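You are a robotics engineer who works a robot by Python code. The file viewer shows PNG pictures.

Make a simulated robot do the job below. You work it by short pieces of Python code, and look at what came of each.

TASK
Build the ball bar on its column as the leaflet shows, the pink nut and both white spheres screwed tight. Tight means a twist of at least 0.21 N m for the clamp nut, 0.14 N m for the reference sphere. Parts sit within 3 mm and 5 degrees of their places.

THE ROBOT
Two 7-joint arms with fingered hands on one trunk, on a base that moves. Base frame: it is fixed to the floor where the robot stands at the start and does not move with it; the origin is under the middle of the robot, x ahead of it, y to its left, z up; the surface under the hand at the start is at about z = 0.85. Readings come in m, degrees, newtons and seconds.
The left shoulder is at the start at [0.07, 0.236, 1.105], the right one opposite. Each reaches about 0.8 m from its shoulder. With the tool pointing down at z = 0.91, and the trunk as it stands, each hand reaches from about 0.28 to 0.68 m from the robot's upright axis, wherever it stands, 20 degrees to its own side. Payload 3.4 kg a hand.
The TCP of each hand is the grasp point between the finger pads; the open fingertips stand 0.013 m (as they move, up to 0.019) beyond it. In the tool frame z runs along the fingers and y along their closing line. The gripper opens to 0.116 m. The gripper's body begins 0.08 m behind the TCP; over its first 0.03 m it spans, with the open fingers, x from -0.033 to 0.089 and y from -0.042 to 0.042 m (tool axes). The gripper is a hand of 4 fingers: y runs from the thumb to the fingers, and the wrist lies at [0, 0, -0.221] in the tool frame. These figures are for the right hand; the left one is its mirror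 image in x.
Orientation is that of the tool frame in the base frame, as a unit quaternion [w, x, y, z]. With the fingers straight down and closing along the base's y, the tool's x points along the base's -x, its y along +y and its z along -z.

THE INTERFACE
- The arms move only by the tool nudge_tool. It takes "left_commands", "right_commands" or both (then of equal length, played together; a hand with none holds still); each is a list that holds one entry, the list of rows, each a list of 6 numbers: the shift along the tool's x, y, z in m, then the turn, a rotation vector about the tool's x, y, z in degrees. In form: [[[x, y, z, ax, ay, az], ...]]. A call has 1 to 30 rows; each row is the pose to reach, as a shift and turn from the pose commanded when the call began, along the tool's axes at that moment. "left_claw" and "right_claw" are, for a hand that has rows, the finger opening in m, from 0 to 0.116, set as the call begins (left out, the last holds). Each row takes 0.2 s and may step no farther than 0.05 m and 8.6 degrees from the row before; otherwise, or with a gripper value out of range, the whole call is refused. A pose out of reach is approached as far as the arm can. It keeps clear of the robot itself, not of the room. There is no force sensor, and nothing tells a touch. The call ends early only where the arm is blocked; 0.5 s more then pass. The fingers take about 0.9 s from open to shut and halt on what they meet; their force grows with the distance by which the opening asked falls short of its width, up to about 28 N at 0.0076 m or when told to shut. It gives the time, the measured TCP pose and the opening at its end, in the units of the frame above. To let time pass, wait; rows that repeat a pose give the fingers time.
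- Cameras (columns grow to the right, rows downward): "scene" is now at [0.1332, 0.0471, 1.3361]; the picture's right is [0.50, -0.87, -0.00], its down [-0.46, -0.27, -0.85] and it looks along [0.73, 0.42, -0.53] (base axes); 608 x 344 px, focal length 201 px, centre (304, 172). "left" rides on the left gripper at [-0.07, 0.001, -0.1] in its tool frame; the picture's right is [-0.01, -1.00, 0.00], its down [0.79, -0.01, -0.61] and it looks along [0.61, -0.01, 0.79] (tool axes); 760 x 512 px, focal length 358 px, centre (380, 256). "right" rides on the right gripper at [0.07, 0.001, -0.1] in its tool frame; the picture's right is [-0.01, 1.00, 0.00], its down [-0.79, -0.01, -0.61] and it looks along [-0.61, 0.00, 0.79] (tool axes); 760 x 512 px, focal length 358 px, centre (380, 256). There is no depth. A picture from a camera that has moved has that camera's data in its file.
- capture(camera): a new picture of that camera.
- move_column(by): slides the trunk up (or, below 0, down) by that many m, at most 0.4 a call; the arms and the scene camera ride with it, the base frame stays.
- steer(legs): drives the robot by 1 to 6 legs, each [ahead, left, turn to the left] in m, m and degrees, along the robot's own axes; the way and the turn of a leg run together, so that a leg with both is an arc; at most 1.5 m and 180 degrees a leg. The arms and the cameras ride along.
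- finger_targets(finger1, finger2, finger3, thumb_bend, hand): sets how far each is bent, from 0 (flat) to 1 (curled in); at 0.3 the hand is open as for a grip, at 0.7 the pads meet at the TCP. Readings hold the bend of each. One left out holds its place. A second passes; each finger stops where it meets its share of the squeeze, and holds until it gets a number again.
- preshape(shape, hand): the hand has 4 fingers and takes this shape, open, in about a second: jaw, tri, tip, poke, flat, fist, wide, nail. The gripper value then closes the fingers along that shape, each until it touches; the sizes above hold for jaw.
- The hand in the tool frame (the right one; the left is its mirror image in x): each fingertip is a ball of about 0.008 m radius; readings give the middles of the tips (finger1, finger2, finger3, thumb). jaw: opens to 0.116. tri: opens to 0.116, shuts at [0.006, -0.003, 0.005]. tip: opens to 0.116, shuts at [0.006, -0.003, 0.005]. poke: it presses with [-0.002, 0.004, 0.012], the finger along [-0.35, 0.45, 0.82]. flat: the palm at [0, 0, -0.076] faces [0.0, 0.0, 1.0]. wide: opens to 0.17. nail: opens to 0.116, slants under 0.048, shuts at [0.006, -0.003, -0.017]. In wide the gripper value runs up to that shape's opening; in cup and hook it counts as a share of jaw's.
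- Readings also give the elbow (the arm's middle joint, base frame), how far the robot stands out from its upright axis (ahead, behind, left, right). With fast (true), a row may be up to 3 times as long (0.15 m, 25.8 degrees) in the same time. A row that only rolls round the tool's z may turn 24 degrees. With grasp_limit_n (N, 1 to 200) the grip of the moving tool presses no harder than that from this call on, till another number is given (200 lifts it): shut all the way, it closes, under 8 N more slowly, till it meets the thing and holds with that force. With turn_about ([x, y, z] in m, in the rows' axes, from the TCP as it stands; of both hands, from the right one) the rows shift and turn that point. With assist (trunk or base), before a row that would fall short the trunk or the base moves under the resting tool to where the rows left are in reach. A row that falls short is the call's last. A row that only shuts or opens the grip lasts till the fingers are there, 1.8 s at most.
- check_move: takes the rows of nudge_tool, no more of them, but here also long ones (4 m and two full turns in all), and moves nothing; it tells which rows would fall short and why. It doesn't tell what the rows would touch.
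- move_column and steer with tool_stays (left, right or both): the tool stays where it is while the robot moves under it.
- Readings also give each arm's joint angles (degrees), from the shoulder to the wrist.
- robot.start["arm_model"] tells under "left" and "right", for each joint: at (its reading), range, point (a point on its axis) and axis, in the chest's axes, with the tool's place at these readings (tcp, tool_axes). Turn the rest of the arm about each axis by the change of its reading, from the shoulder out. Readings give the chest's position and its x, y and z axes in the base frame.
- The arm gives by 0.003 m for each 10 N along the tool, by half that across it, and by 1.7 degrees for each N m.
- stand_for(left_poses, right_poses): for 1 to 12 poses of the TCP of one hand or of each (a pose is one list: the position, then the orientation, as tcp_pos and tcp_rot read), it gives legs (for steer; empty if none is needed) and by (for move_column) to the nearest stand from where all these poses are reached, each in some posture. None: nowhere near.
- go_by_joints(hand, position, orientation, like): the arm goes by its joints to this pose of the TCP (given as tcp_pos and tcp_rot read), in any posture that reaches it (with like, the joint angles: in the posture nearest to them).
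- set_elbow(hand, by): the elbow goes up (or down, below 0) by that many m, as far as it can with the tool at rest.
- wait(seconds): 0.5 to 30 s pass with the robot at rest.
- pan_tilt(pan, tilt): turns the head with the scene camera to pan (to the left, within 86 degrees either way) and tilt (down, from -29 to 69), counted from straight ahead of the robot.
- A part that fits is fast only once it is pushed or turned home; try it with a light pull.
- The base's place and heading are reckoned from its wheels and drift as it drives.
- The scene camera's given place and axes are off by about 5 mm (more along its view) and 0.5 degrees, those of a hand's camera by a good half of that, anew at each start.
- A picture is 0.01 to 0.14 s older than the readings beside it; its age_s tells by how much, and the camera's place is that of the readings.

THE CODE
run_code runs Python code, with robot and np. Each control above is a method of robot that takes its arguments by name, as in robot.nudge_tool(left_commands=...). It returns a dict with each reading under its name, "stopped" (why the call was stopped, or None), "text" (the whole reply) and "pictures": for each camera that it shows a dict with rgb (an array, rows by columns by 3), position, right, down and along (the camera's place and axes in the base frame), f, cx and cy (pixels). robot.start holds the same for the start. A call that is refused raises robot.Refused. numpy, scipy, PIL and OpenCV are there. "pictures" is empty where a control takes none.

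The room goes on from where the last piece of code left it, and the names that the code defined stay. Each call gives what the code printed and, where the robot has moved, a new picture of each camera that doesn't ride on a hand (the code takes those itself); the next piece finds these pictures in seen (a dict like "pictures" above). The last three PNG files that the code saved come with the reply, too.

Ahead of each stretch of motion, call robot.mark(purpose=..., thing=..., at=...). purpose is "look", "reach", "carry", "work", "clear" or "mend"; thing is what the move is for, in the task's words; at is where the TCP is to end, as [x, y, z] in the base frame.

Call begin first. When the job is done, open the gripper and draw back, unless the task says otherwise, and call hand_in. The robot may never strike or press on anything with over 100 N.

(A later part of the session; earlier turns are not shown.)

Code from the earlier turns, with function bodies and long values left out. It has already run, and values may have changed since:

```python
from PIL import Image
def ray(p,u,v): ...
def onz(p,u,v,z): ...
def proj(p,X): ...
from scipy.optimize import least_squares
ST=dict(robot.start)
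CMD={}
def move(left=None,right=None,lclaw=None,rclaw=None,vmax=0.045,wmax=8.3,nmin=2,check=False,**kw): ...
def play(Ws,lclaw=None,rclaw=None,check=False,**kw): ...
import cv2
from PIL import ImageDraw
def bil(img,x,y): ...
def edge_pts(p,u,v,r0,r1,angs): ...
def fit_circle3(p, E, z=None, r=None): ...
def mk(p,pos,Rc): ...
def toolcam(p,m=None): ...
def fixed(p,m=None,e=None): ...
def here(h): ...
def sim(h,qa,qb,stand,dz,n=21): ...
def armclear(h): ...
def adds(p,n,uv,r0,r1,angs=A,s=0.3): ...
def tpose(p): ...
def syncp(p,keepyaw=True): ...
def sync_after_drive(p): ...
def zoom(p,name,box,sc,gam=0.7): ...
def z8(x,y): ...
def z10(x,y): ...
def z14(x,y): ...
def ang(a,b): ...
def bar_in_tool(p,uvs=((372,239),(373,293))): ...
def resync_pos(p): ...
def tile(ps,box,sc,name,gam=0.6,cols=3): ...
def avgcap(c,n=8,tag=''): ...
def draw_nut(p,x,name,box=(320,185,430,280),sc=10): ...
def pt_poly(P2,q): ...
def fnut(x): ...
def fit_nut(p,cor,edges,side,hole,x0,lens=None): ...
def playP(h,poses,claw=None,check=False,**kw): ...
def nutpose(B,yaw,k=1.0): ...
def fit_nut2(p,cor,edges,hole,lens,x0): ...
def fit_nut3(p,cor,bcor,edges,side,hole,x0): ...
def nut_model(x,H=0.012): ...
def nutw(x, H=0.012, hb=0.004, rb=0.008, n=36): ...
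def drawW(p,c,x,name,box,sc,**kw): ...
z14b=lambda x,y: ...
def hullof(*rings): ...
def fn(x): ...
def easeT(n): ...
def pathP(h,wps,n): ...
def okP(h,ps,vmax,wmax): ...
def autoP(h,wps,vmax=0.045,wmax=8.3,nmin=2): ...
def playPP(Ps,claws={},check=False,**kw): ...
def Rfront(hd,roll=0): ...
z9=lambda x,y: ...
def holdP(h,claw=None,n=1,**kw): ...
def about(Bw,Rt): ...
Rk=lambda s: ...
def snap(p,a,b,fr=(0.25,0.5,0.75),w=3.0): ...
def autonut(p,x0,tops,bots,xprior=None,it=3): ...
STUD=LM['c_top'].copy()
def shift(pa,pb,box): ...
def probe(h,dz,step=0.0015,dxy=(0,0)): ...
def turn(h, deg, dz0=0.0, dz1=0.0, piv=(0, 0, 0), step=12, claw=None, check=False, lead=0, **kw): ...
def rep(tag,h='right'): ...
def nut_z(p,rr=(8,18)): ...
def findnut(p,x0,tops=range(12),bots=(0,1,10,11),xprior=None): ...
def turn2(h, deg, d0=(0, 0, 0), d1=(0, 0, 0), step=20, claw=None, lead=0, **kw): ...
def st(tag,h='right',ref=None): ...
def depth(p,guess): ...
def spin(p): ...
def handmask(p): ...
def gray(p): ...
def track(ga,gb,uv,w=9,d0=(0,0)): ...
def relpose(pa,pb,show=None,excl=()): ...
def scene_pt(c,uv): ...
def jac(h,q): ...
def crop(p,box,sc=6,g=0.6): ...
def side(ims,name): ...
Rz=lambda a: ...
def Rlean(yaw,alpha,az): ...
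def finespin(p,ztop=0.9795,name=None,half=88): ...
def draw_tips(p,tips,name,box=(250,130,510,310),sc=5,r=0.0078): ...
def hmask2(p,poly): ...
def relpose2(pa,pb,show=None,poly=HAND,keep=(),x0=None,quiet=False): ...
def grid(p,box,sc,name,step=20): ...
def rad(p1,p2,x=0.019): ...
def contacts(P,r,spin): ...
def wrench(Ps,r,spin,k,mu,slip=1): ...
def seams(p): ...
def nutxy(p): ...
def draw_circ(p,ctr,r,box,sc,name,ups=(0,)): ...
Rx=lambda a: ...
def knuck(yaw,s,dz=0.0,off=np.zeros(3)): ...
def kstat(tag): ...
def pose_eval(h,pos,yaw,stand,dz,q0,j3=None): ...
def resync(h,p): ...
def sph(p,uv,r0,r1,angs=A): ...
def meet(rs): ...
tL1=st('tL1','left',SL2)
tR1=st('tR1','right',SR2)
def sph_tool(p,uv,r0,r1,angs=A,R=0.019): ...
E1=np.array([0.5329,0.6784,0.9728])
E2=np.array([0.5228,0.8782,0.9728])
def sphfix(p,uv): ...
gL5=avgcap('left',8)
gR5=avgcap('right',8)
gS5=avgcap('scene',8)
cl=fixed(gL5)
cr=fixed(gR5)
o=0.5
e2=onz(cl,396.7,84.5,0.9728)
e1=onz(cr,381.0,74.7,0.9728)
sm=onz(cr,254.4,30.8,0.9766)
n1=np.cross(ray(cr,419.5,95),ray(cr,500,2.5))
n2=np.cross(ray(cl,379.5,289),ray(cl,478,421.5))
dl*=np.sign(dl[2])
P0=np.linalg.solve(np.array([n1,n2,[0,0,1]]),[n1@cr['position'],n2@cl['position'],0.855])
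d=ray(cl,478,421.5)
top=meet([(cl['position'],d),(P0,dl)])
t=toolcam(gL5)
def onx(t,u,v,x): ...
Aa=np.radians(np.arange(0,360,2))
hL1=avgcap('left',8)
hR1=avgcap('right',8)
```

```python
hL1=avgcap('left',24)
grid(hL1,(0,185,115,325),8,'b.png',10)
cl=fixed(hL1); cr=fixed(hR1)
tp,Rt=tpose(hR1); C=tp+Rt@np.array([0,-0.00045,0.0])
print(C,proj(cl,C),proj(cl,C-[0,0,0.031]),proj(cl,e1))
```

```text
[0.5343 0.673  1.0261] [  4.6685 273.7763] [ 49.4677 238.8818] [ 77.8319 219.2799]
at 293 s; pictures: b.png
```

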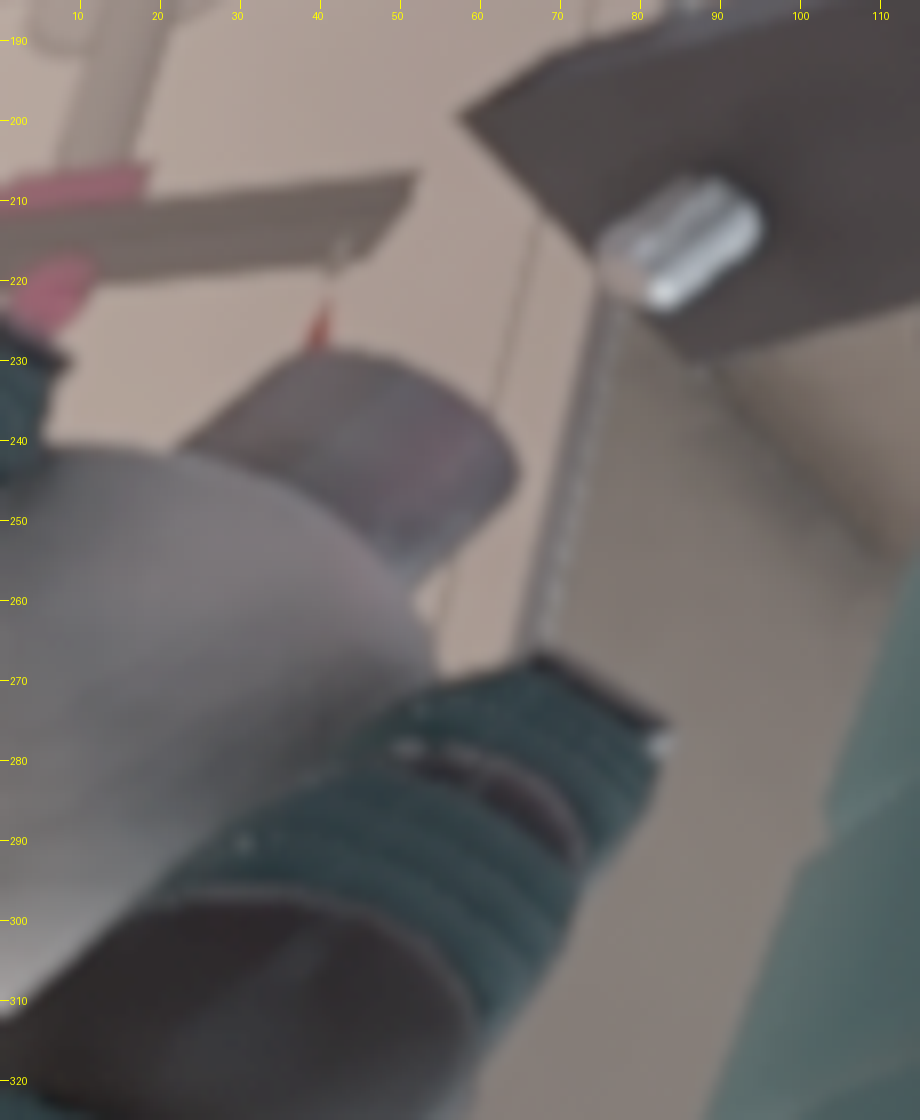

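```python
from scipy.spatial import ConvexHull
from scipy.ndimage import gaussian_filter1d
def projN(c,X):
    d=X-c['position']; a=d@c['along']; return np.c_[c['cx']+c['f']*(d@c['right'])/a,c['cy']+c['f']*(d@c['down'])/a]
TH=np.linspace(0,2*np.pi,120,endpoint=False)
def ring(P,ax,r):
    ax=ax/np.linalg.norm(ax); a=np.cross(ax,[1,0,0.01]); a/=np.linalg.norm(a); b=np.cross(ax,a); return P+r*(np.cos(TH)[:,None]*a+np.sin(TH)[:,None]*b)
def hull(c,rings):
    U=projN(c,np.vstack(rings)); return U[ConvexHull(U).vertices]
def sring(c,C,R):
    d=C-c['position']; D=np.linalg.norm(d); return ring(C-d/D*R*R/D,d,R*np.sqrt(1-R*R/D/D))
def sdist(H,E):
    A_=H; B_=np.roll(H,-1,0); T=B_-A_; l=np.linalg.norm(T,axis=1); N=np.c_[T[:,1],-T[:,0]]/l[:,None]
    return np.max(np.einsum('ijk,jk->ij',E[:,None]-A_[None],N),axis=1)
def hedges(p,H,keep,w=3,ds=1.0,lin=False,sg=5):
    B_=np.roll(H,-1,0); T=B_-H; l=np.linalg.norm(T,axis=1); s=np.r_[0,np.cumsum(l)]; out=[]
    img=p['rgbf'] if 'rgbf' in p else p['rgb']
    for x in np.arange(0,s[-1],ds):
        k=min(np.searchsorted(s,x,'right')-1,len(H)-1); P=H[k]+T[k]*(x-s[k])/l[k]; n=np.array([T[k,1],-T[k,0]])/l[k]
        if not keep(*P): continue
        rs=np.arange(-w-1.5,w+1.5,0.1); c=bil(img,P[0]+rs*n[0],P[1]+rs*n[1])
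        if lin: c=(c/255)**2.2*255
        g=np.linalg.norm(gaussian_filter1d(c,sg,axis=0,order=1,mode='nearest'),axis=1); g[np.abs(rs)>w]=0
        out.append(P+rs[g.argmax()]*n)
    return np.array(out)
def ovl(p,box,sc,Hs=(),Es=(),g=0.6):
    im=crop(p,box,sc,g); d=ImageDraw.Draw(im); o=np.array(box[:2])
    for H in Hs: d.line([tuple((q-o)*sc) for q in np.vstack([H,H[:1]])],fill='yellow')
    for E in Es:
        for q in (E-o)*sc: d.ellipse([q[0]-1.5,q[1]-1.5,q[0]+1.5,q[1]+1.5],fill='cyan')
    return im
def fitH(p,model,x0,keep,ws=(4,2,1.5),prior=None,**kw):
    x=np.array(x0,float)
    for w in ws:
        E=hedges(p,model(x),keep,w,**kw)
        s=least_squares(lambda y:np.r_[sdist(model(y),E),[] if prior is None else prior(y)],x,loss='soft_l1',f_scale=0.3,diff_step=None,x_scale=1.0,jac='3-point'); x=s.x
    return x,E,np.median(np.abs(sdist(model(x),E)))
ims=[]
for p,C0,keepS,keepC,box in ((tL1,np.array([0.7491,-0.0764,0.8915]),lambda u,v:u<752 and not(u<706 and v<146),lambda u,v:(v-117)<-(u-702)*1.3+0 ,(640,80,760,200)),(tR1,np.array([0.7447,0.0845,0.8908]),lambda u,v:u>30 and not(u>54 and v<166) or (4<u<=30 and v<150),lambda u,v:(v-138)<(u-60)*1.15,(0,100,120,220))):
    c=fixed(p); d0=(C0-c['position']); d0/=np.linalg.norm(d0)
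    mS=lambda x:hull(c,[sring(c,C0+x/1000,0.019)])
    x,ES,e=fitH(p,mS,[0,0,0],keepS,ws=(5,3,1.5),prior=lambda y:[(y@d0)*3]); C=C0+x/1000; print('sphere',x,e)
    mC=lambda y:hull(c,[ring(C+[y[2]/1000,y[3]/1000,-y[0]/1000],np.array([0,0,1.]),y[1]/1000),ring(C,np.array([0,0,1.]),y[1]/1000)])
    y,EC,e=fitH(p,mC,[31,7,0,0],keepC,prior=lambda y:[(y[2]*d0[0]+y[3]*d0[1])*10]); print('stem L,r',y,e)
    ims.append(ovl(p,box,7,[mS(x),mC(y)],[ES,EC]))
side(ims,'a.png')
```

```text
sphere [-0.4289  1.3172 -1.576 ] 0.10039453039184998
stem L,r [32.0809  7.8811 -0.1271  0.0468] 0.28290606266167817
sphere [-0.1633  0.0594  1.1375] 0.10220118511350273
stem L,r [31.7321  7.9477  0.0207  0.0084] 0.11257307416233309
at 293 s; pictures: a.png
```

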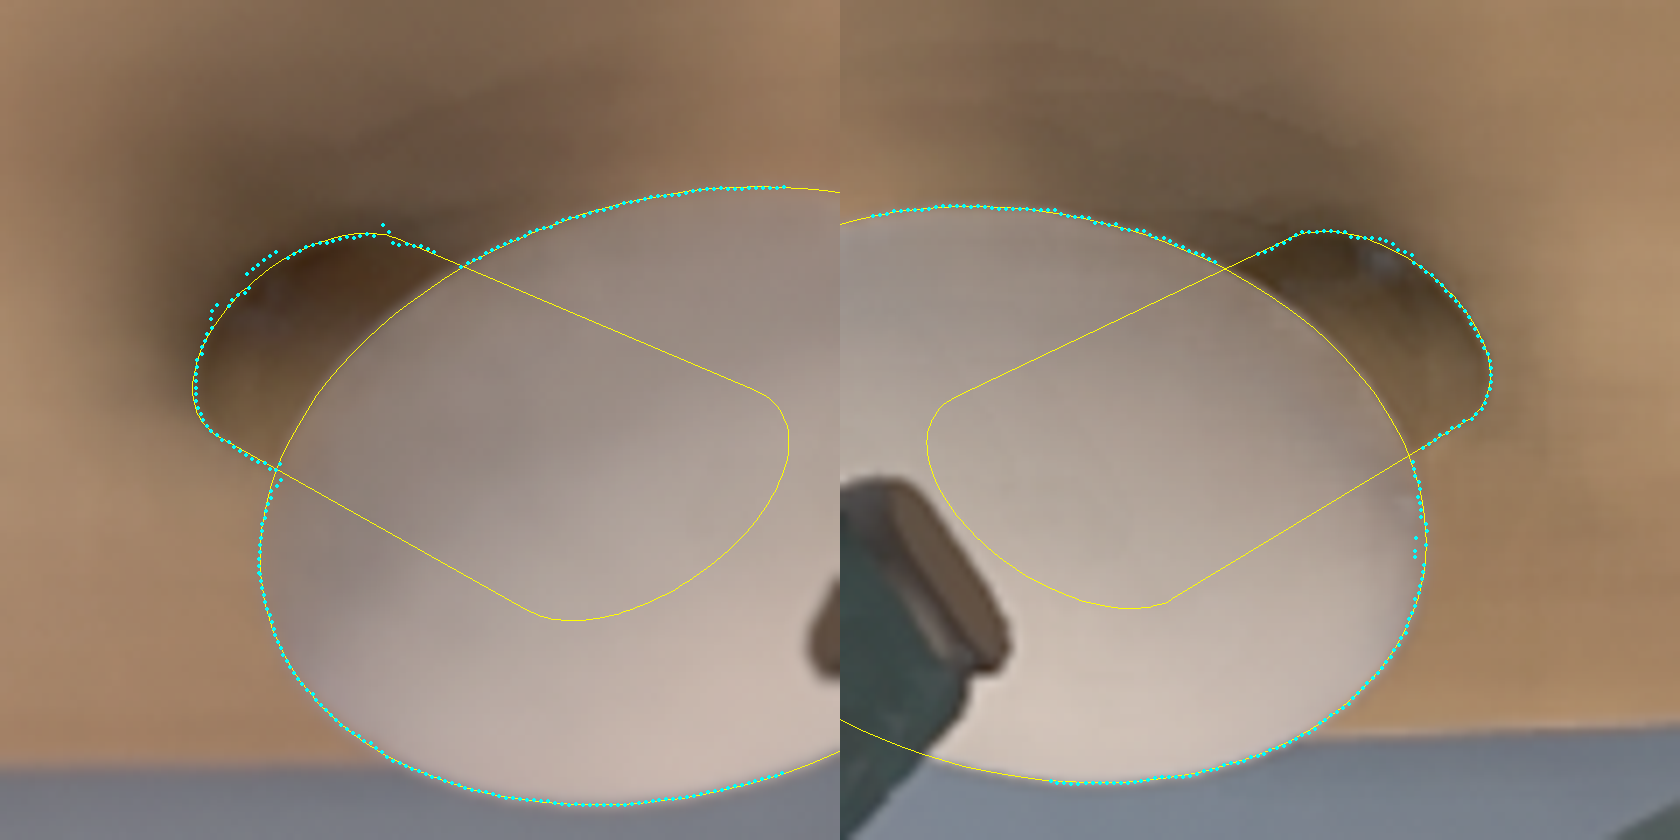

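```python
LS=0.0319; RS=0.00795; ZA=np.array([0,0,1.])
def stem_model(c,C,y):
    dv=np.array([y[0]/1000,y[1]/1000,0]); dv[2]=-np.sqrt(LS**2-dv@dv); return hull(c,[ring(C+dv,dv,RS),ring(C,dv,RS)])
def stud_model(c,T,r=0.003,rt=0.0022,hgt=0.0108,ch=0.0012):
    return hull(c,[ring(T,ZA,rt),ring(T-ZA*ch,ZA,r),ring(T-ZA*hgt,ZA,r)])
c=fixed(hL1); tp,Rt=tpose(hR1); C0=tp+Rt@np.array([0,-0.00045,0.0]); d0=C0-c['position']; d0/=np.linalg.norm(d0)
mS=lambda x:hull(c,[sring(c,C0+x/1000,0.019)])
x,ES,e=fitH(hL1,mS,[0,0,0],lambda u,v:(8<u<19 and v<250) or (52<u and 260<v<267) or (24<u<47 and v<262),ws=(4,2,1.5),prior=lambda y:[(y@d0)*3]); C=C0+x/1000; print('sphere',x,e)
mC=lambda y:stem_model(c,C,y)
y,EC,e=fitH(hL1,mC,[0,0],lambda u,v:u>25 and v<256 and v<240+(u-25)*0.55 and not(37<u<42),ws=(4,2,1.5)); print('stem',y,e)
mT=lambda z:stud_model(c,e1+z/1000)
z,ET,e=fitH(hL1,mT,[0,0,0],lambda u,v:u>79 and v>212 or u>86,ws=(3,2,1.5),prior=lambda y:[(y@d0)*3]); print('stud',z,e)
a=ovl(hL1,(0,185,115,295),8,[mS(x),mC(y),mT(z)],[ES,EC,ET])
# own camera: top face of the stud
cr=fixed(hR1); Et=edge_pts(hR1,371.4,168.2,3,7,np.arange(-20,201,10)); print(fit_circle3(cr,Et,0.9728)); T1=onz(cr,*fit_circle3(cr,Et,0.9728)[0],0.9728); print(T1,e1+z/1000)
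b=ovl(hR1,(340,130,410,200),12,[stud_model(cr,T1),stem_model(cr,C0,y)],[Et])
side([a,b],'a.png')
```

```text
sphere [1.6491 0.2521 0.4106] 0.3147431887307044
stem [-1.0921 -1.3921] 0.09220961215296564
stud [0.8244 0.1259 0.2053] 0.20600228043853647
(array([371.4644, 168.0084]), np.float64(0.0021104672538447525), np.float64(0.02684538226875241))
[0.5354 0.6725 0.9728] [0.536 0.674 0.973]
at 293 s; pictures: a.png
```

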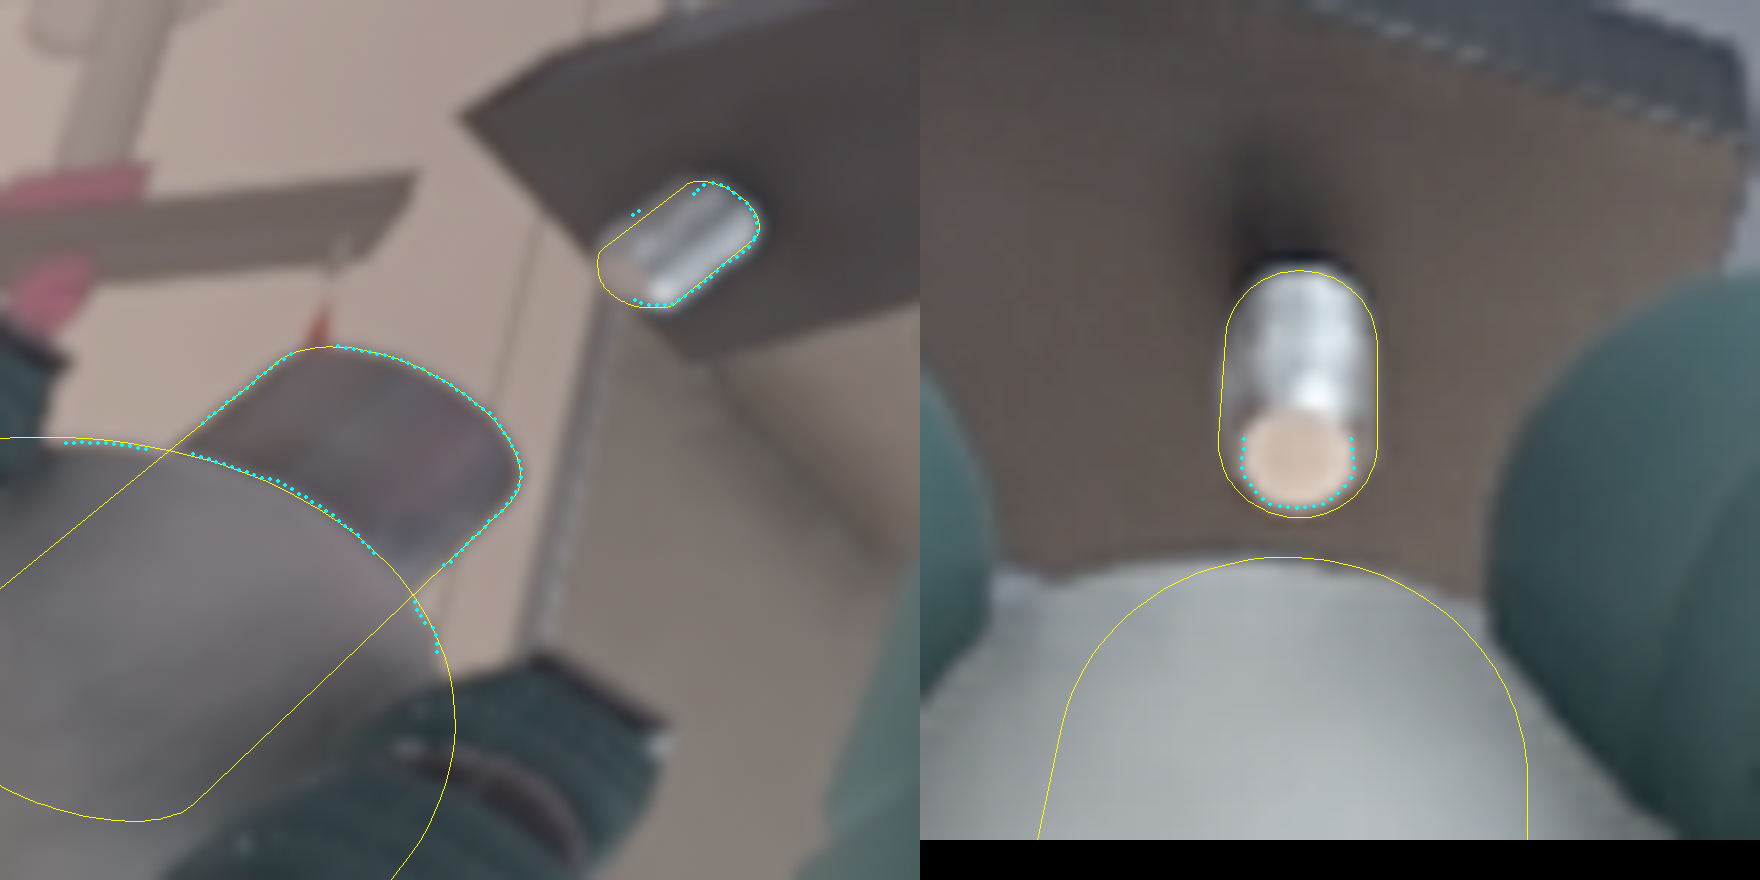

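```python
for lin in (False,True):
    x,ES,e=fitH(hL1,mS,[0,0,0],lambda u,v:(8<u<19 and v<250) or (52<u and 260<v<267) or (24<u<47 and v<262),ws=(4,2,1.5),prior=lambda y:[(y@d0)*3],lin=lin,sg=8); C=C0+x/1000; print(lin,'sphere',x,e,np.round(sdist(mS(x),ES)[::3],2))
    y,EC,e=fitH(hL1,mC,[0,0],lambda u,v:u>25 and v<256 and v<240+(u-25)*0.55 and not(37<u<42),ws=(4,2,1.5),lin=lin,sg=8); print('stem',y,e,np.round(sdist(mC(y),EC)[::4],2))
    z,ET,e=fitH(hL1,mT,[0,0,0],lambda u,v:u>80 and v>216 or u>88,ws=(3,2,1.5),prior=lambda y:[(y@d0)*3],lin=lin,sg=8); print('stud',z,e)
    print('mouth-stud (left cam)',(C+np.r_[y/1000,-LS]-(e1+z/1000))*1000,'sphere-stud',(C-(e1+z/1000))*1000)
    t=toolcam(hR1); mO=lambda x:hull(t,[sring(t,x/1000,0.019)])
    xo,EO,e=fitH(hR1,mO,[0,-0.4,0],lambda u,v:(abs(u-367)<17) or (abs(v-238)<14),lin=lin,sg=8); print('own sphere',xo,e)
print('sphere-stud (own)',(C0-T1)*1000,'view dir',d0)
# bar corners in the left picture as a check of the stud's place
print(onz(c,56.7,199.5,0.962),onz(c,86.5,230.5,0.962),onz(cr,409.7,142.2,0.962))
```

```text
False sphere [1.6471 0.2556 0.4036] 0.3047278289196891 [-0.61 -0.51 -0.41 -0.31  0.2   0.1   0.1   0.4   0.5   0.3   0.3   0.1  -0.09 -0.69  0.01 -0.79]
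stem [-1.0981 -1.3767] 0.09139381833875038 [ 0.01  0.01  0.01  0.01  0.   -0.1  -0.   -0.1  -0.    0.29  0.09  0.09 -0.21 -0.11 -0.01 -0.11]
stud [0.8598 0.1259 0.2248] 0.10468851045391486
mouth-stud (left cam) [-1.1653 -2.0684 21.6184] sphere-stud [-0.0672 -0.6917 53.5184]
own sphere [ 0.6072 -0.493  -0.9261] 0.10740927506003906
True sphere [1.6264 0.2422 0.4256] 0.10362333442872668 [-0.3  -0.2  -0.1  -0.    0.09 -0.01 -0.01  0.19  0.38  0.18  0.08 -0.02 -0.22 -0.53  0.37]
stem [-1.245  -0.9645] 0.10413543062239292 [ 0.2  0.3  0.3  0.2 -0.  -0.1 -0.  -0.1 -0.   0.1 -0.   0.1  0.   0.2  0.3  0.6]
stud [ 0.7322 -0.0691  0.4719] 0.09854644201159186
mouth-stud (left cam) [-1.2052 -1.4746 21.3933] sphere-stud [ 0.0397 -0.5101 53.2933]
own sphere [ 0.4469 -0.5009 -0.7176] 0.09934771350433558
sphere-stud (own) [-1.102   0.548  53.3396] view dir [ 0.2585 -0.8188 -0.5126]
[0.5233 0.6594 0.962 ] [0.5482 0.6605 0.962 ] [0.5487 0.6585 0.962 ]
at 293 s; pictures: none, as the robot has not moved
```

```python
H=here('right'); r=move(right=[H+[0.0018,0.0004,-0.019,0]],vmax=0.008,nmin=4)
hL2=avgcap('left',16); hR2=avgcap('right',8)
def obsR(pL,pR,y0=(-1.2,-1.1),show=True):
    c=fixed(pL); tp,Rt=tpose(pR); t=toolcam(pR); mO=lambda x:hull(t,[sring(t,x/1000,0.019)])
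    xo,EO,e=fitH(pR,mO,[0,-0.4,0],lambda u,v:(abs(u-367)<17) or (abs(v-238)<14),lin=True,sg=8); print('own sphere',xo,e)
    C0=tp+Rt@xo/1000; print('C0',C0,'tcp-cmd',(tp-CMD['right']['p'])*1000)
    return c,C0
c,C0=obsR(hL2,hR2)
a=ovl(hL2,(0,180,115,290),8,[hull(c,[sring(c,C0+[0.0012,0,0],0.019)]),stem_model(c,C0+[0.0012,0,0],[-1.2,-1.1]),stud_model(c,e1+[0.0008,0,0.0003])])
side([a,crop(hR2,(320,110,430,220),8)],'a.png')
```

```text
own sphere [ 0.2931 -0.3296 -1.0432] 0.12075906082948698
C0 [0.5362 0.6744 1.0101] tcp-cmd [-1.893  -0.2335  1.5499]
at 294 s; pictures: scene, a.png
```

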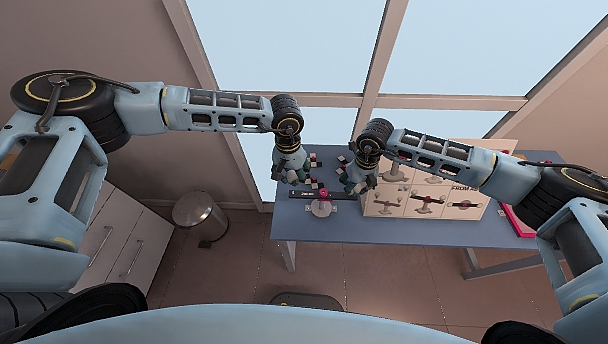

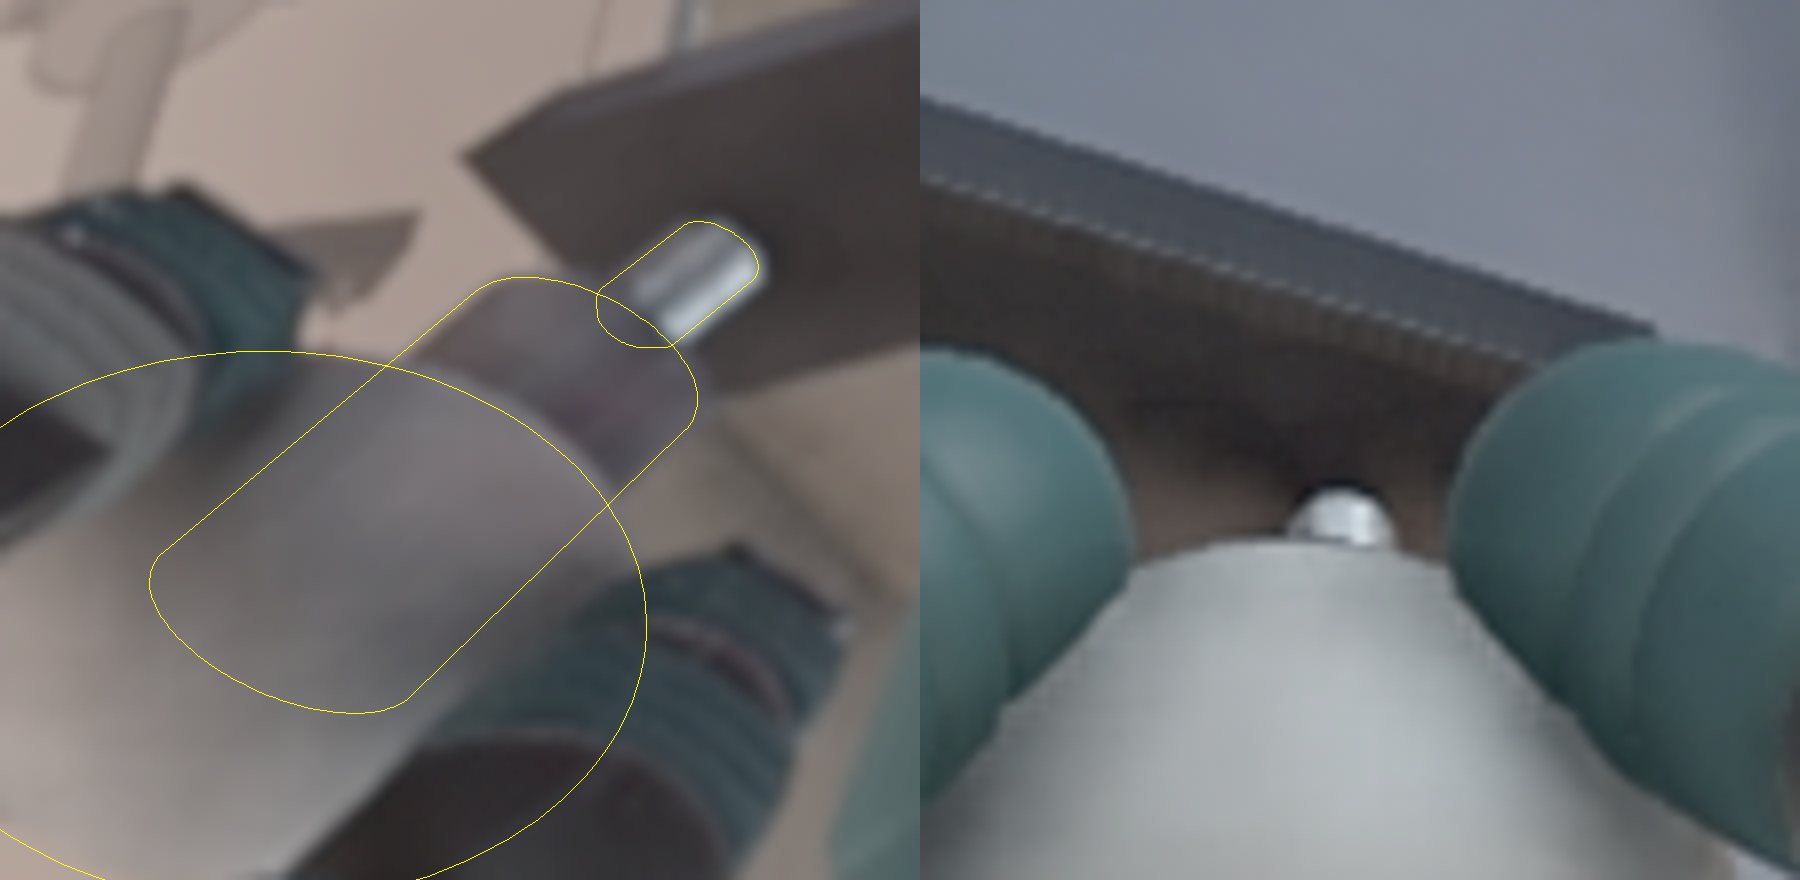

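```python
def near(H,lo):  # keep-function helper: farther than lo px outside the outline H
    return lambda u,v: sdist(H,np.array([[u,v]]))[0]>lo
def obs_side(pO,C0,T0,y0,keepS,keepC=lambda u,v:True,keepT=lambda u,v:True):
    c=fixed(pO); d0=C0-c['position']; d0/=np.linalg.norm(d0)
    mS=lambda x:hull(c,[sring(c,C0+x/1000,0.019)])
    x,ES,e1_=fitH(pO,mS,[0,0,0],keepS,ws=(4,2,1.5),prior=lambda y:[(y@d0)*3],lin=True,sg=8); C=C0+x/1000
    mC=lambda y:stem_model(c,C,y); out=near(mS(x),2.5)
    y,EC,e2_=fitH(pO,mC,y0,lambda u,v:out(u,v) and keepC(u,v),ws=(3,2,1.5),lin=True,sg=8)
    mT=lambda z:stud_model(c,T0+z/1000); out2=near(mC(y),2.5)
    z,ET,e3_=fitH(pO,mT,[0,0,0],lambda u,v:out2(u,v) and keepT(u,v),ws=(3,2,1.5),prior=lambda y:[(y@d0)*3],lin=True,sg=8)
    T=T0+z/1000
    print('res',round(e1_,2),round(e2_,2),round(e3_,2),'shift',x,z,'stem',y,'sphere-stud',(C-T)*1000,'mouth-stud',(C+np.r_[y/1000,-np.sqrt(LS**2-(y@y)/1e6)]-T)*1000)
    return dict(C=C,T=T,y=y,d0=d0,H=[mS(x),mC(y),mT(z)],E=[ES,EC,ET])
o=obs_side(hL2,C0+[0.0012,0,0],e1+[0.0008,0,0.0003],[-1.2,-1.1],lambda u,v:(40<u<48 and v<240) or (53<u<74 and v<250) or (u>76 and 243<v<249),keepT=lambda u,v:u>86 or v>216)
cr=fixed(hR2); mT=lambda z:stud_model(cr,T1+np.r_[z/1000,0],hgt=0.0112); z,ET,e=fitH(hR2,mT,[0,0],lambda u,v:v<176.5,ws=(3,2,1.5),lin=True,sg=6); T2=T1+np.r_[z/1000,0]; print(z,e,'own sphere-stud',(C0-T2)*1000)
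cr1=fixed(hR1); mT1=lambda z:stud_model(cr1,T1+np.r_[z/1000,0],hgt=0.0112); z1,ET1,e=fitH(hR1,mT1,[0,0],lambda u,v:v<157,ws=(3,2,1.5),lin=True,sg=6); print('same fit on the earlier picture',z1,e)
side([ovl(hL2,(20,190,115,270),10,o['H'],o['E']),ovl(hR2,(350,155,395,195),16,[mT(z),stem_model(cr,C0,o['y'])],[ET])],'a.png')
```

```text
res 0.21 0.19 0.1 shift [-0.5288  0.1883 -0.5293] [ 0.1542 -0.0673  0.1669] stem [-0.8668 -0.3844] sphere-stud [ 0.7871  0.8361 36.2952] mouth-stud [-0.0797  0.4517  4.4093]
[-0.7733  0.2055] 0.21346738898118453 own sphere-stud [ 1.5959  1.7444 37.2914]
same fit on the earlier picture [-0.4554 -0.2067] 0.34444484173513473
at 294 s; pictures: a.png
```

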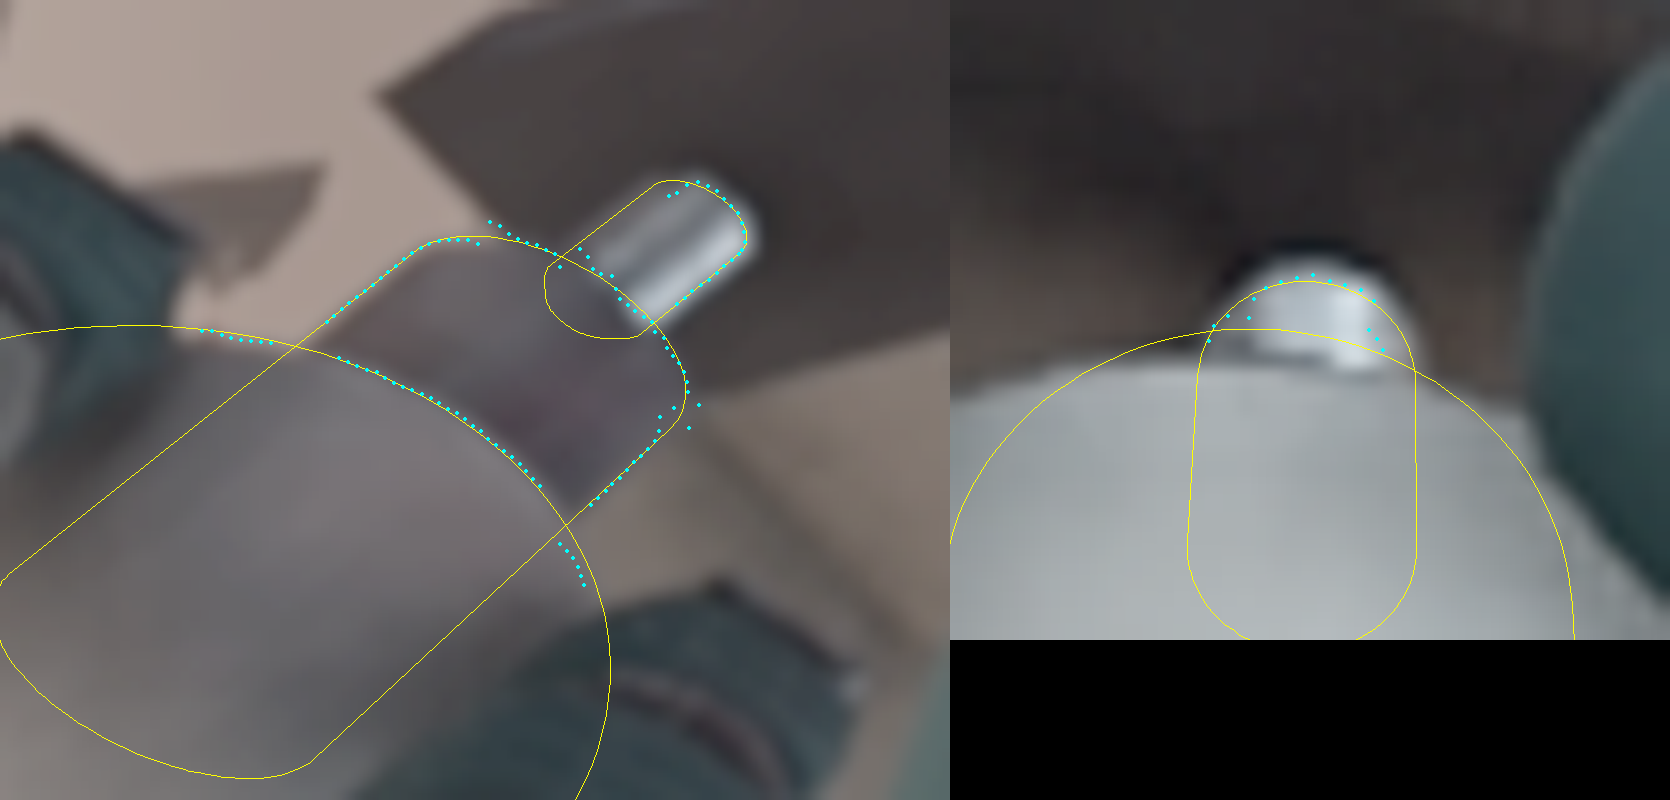

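```python
H=here('right')
W=[H+[0.00055*a,-0.0015*a,-d,0] for a,d in ((0.6,0.0008),(1,0.002),(1,0.0035),(1,0.005),(1,0.0065),(1,0.008))]
r=play({'right':W})
hL3=avgcap('left',16); hR3=avgcap('right',8)
c,C0=obsR(hL3,hR3); print(ST['right_fingertips'])
side([crop(hL3,(20,180,125,270),9),crop(hR3,(325,120,415,210),9)],'a.png')
```

```text
own sphere [ 0.1916 -0.3425 -1.2189] 0.12693255046065285
C0 [0.5369 0.6724 1.0024] tcp-cmd [-1.6749 -0.7416  1.6399]
[[0.019, 0.0135, 0.0032], [-0.0192, 0.0134, 0.0028], [-0.0194, -0.0118, 0.0029], [0.0179, -0.0139, 0.0026]]
at 296 s; pictures: scene, a.png
```

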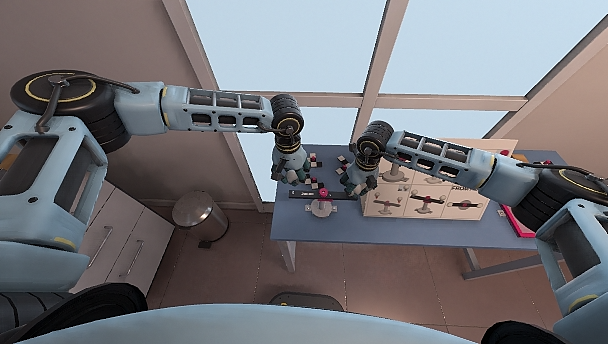

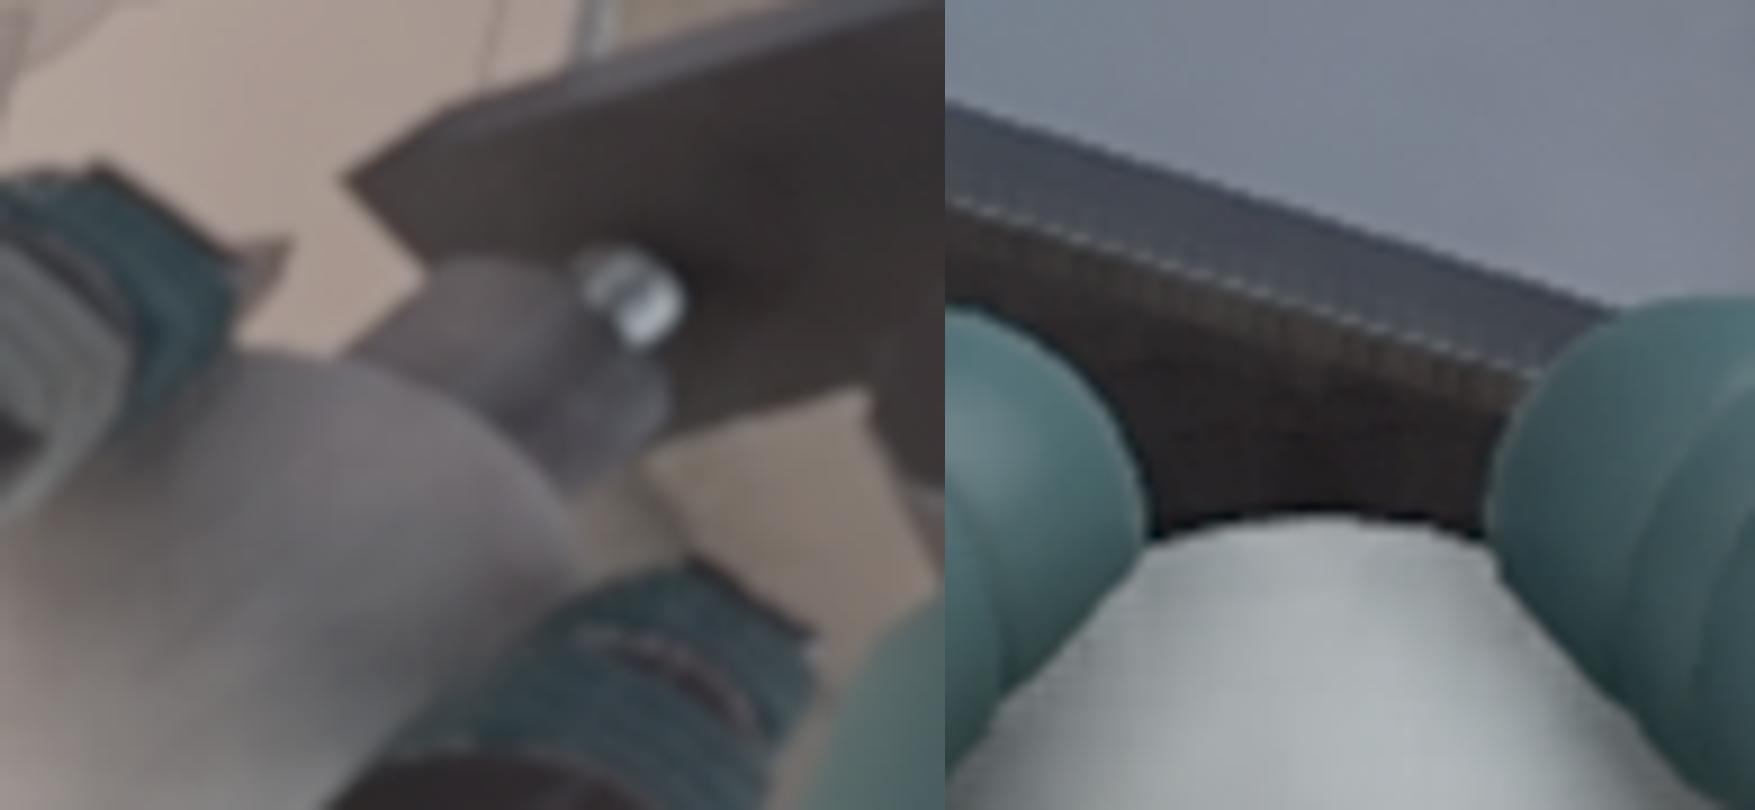

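```python
r=probe('right',-0.0055,step=0.0014,dxy=(-0.0012,0.0002))
hL4=avgcap('left',16); hR4=avgcap('right',8)
c,C0=obsR(hL4,hR4); print(ST['right_fingertips'])
o=obs_side(hL4,C0+[0.0007,0,-0.0005],e1+[0.0008,0,0.0003],[0,0],lambda u,v:(53<u<58 and v<230) or (62<u<84 and v<238),keepT=lambda u,v:True) if False else None
side([ovl(hL4,(20,180,125,270),9,[hull(c,[sring(c,C0+[0.0007,0,-0.0005],0.019)]),stem_model(c,C0+[0.0007,0,-0.0005],[0,0]),stud_model(c,e1+[0.0008,0,0.0003])]),crop(hR4,(325,120,415,210),9)],'a.png')
```

```text
own sphere [ 0.0004 -0.7355 -1.5442] 0.29324658835772976
C0 [0.5362 0.6726 0.9974] tcp-cmd [-0.8177 -1.0524  1.8388]
[[0.0191, 0.0131, 0.002], [-0.019, 0.0123, 0.0029], [-0.0188, -0.0131, 0.0033], [0.0179, -0.0139, 0.0026]]
at 298 s; pictures: scene, a.png
```

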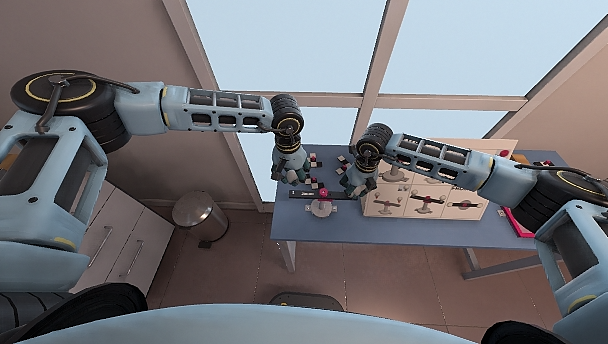

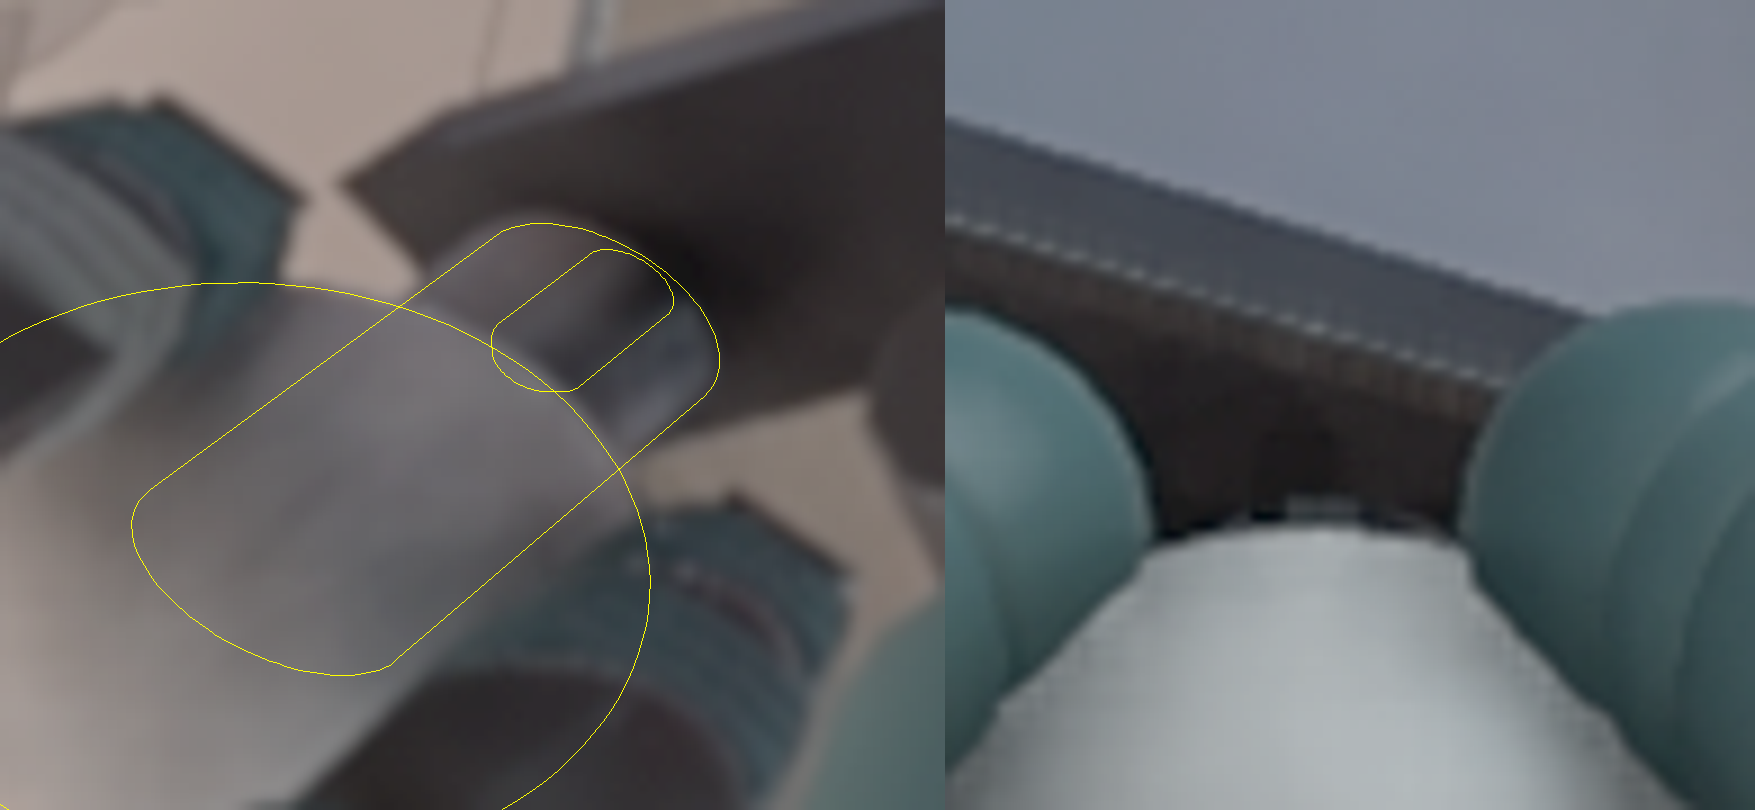

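```python
robot.mark(purpose='work',thing='screw the right white sphere on',at=[0.535,0.673,0.995])
r=turn2('right',210,d0=(0,0,-0.0006),d1=(0,0.0003,-0.0015),step=18)
E1n=np.array([0.5352,0.6729,0.9728])
sR1=st('s1','right',E1n); hL5=avgcap('left',16)
c,C0=obsR(hL5,sR1)
side([crop(hL4,(10,180,125,280),7),crop(hL5,(10,180,125,280),7)],'a.png'); crop(sR1,(0,0,760,512),1,0.7).save('b.png')
```

```text
s1 tcp-ref [ 0.1 -1.3 21. ] tcp-cmd [-2.  -1.6  1.3] yaw -10.0 lag -0.23 q [50.1, 33.5, -66.0, 96.4, -122.5, 93.0, 154.7] tips y [0.0134, 0.0121, -0.0127, -0.0136] t 301.2
own sphere [-0.2041  0.6276 -2.3206] 0.27474655077177257
C0 [0.5356 0.6722 0.9961] tcp-cmd [-2.0291 -1.6381  1.2763]
at 301 s; pictures: scene, a.png, b.png
```

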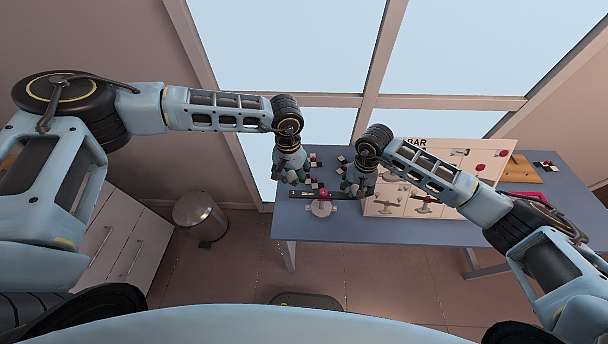

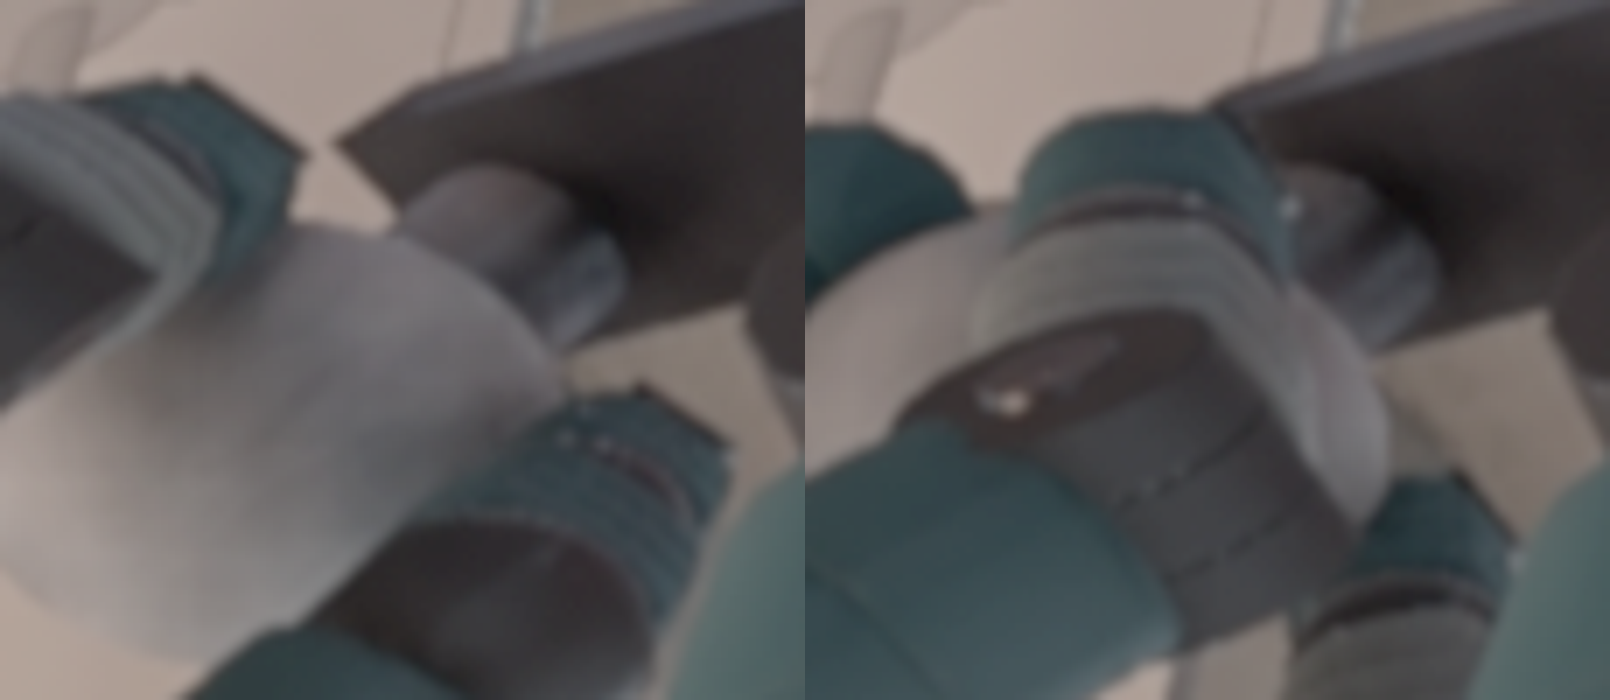

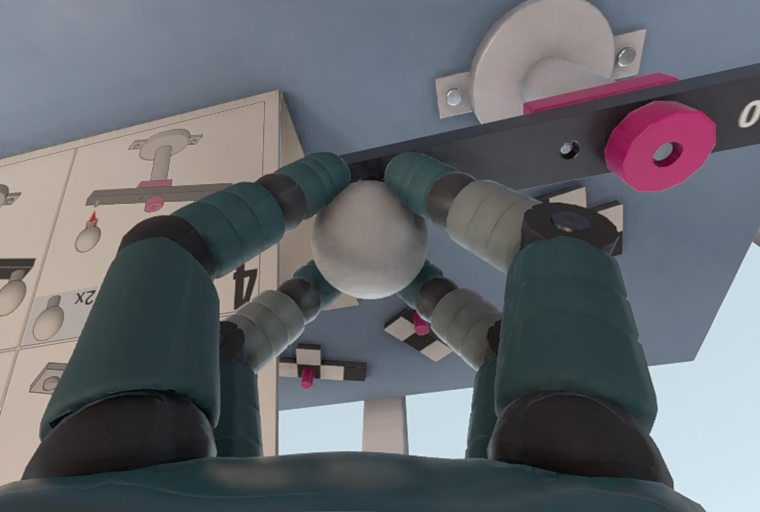

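```python
from scipy.ndimage import gaussian_filter
def hp(p,uv,s=50,a=0.7,b=3):
    g=(p['rgbf'] if 'rgbf' in p else p['rgb']).astype(float).mean(2); h=(gaussian_filter(g,a)-gaussian_filter(g,b))/gaussian_filter(g,b)
    return cv2.getRectSubPix(h.astype(np.float32),(2*s,2*s),(float(uv[0]-0.5),float(uv[1]-0.5)))
import cv2
sR1b=avgcap('right',24)
ims=[]
for p in (hR1,hR3,hR4,sR1b):
    uv=sphfix(p,(368,237))[0]; h=hp(p,uv); print(uv,h[25:75,25:75].std())
    ims.append(Image.fromarray(np.clip(128+h*8000,0,255).astype(np.uint8)).resize((450,450),Image.BICUBIC).convert('RGB'))
side(ims,'a.png'); print(CMD['right'])
```

```text
[366.62 235.97] 0.007907295
[366.97 237.29] 0.007746331
[366.04 238.44] 0.0074968194
[369.7  240.04] 0.007390173
{'p': array([0.5373, 0.6732, 0.9925]), 'R': array([[-0.9848,  0.1736,  0.    ],
       [ 0.1736,  0.9848,  0.    ],
       [ 0.    ,  0.    , -1.    ]]), 'yaw': -10.000000000000028}
at 301 s; pictures: a.png
```

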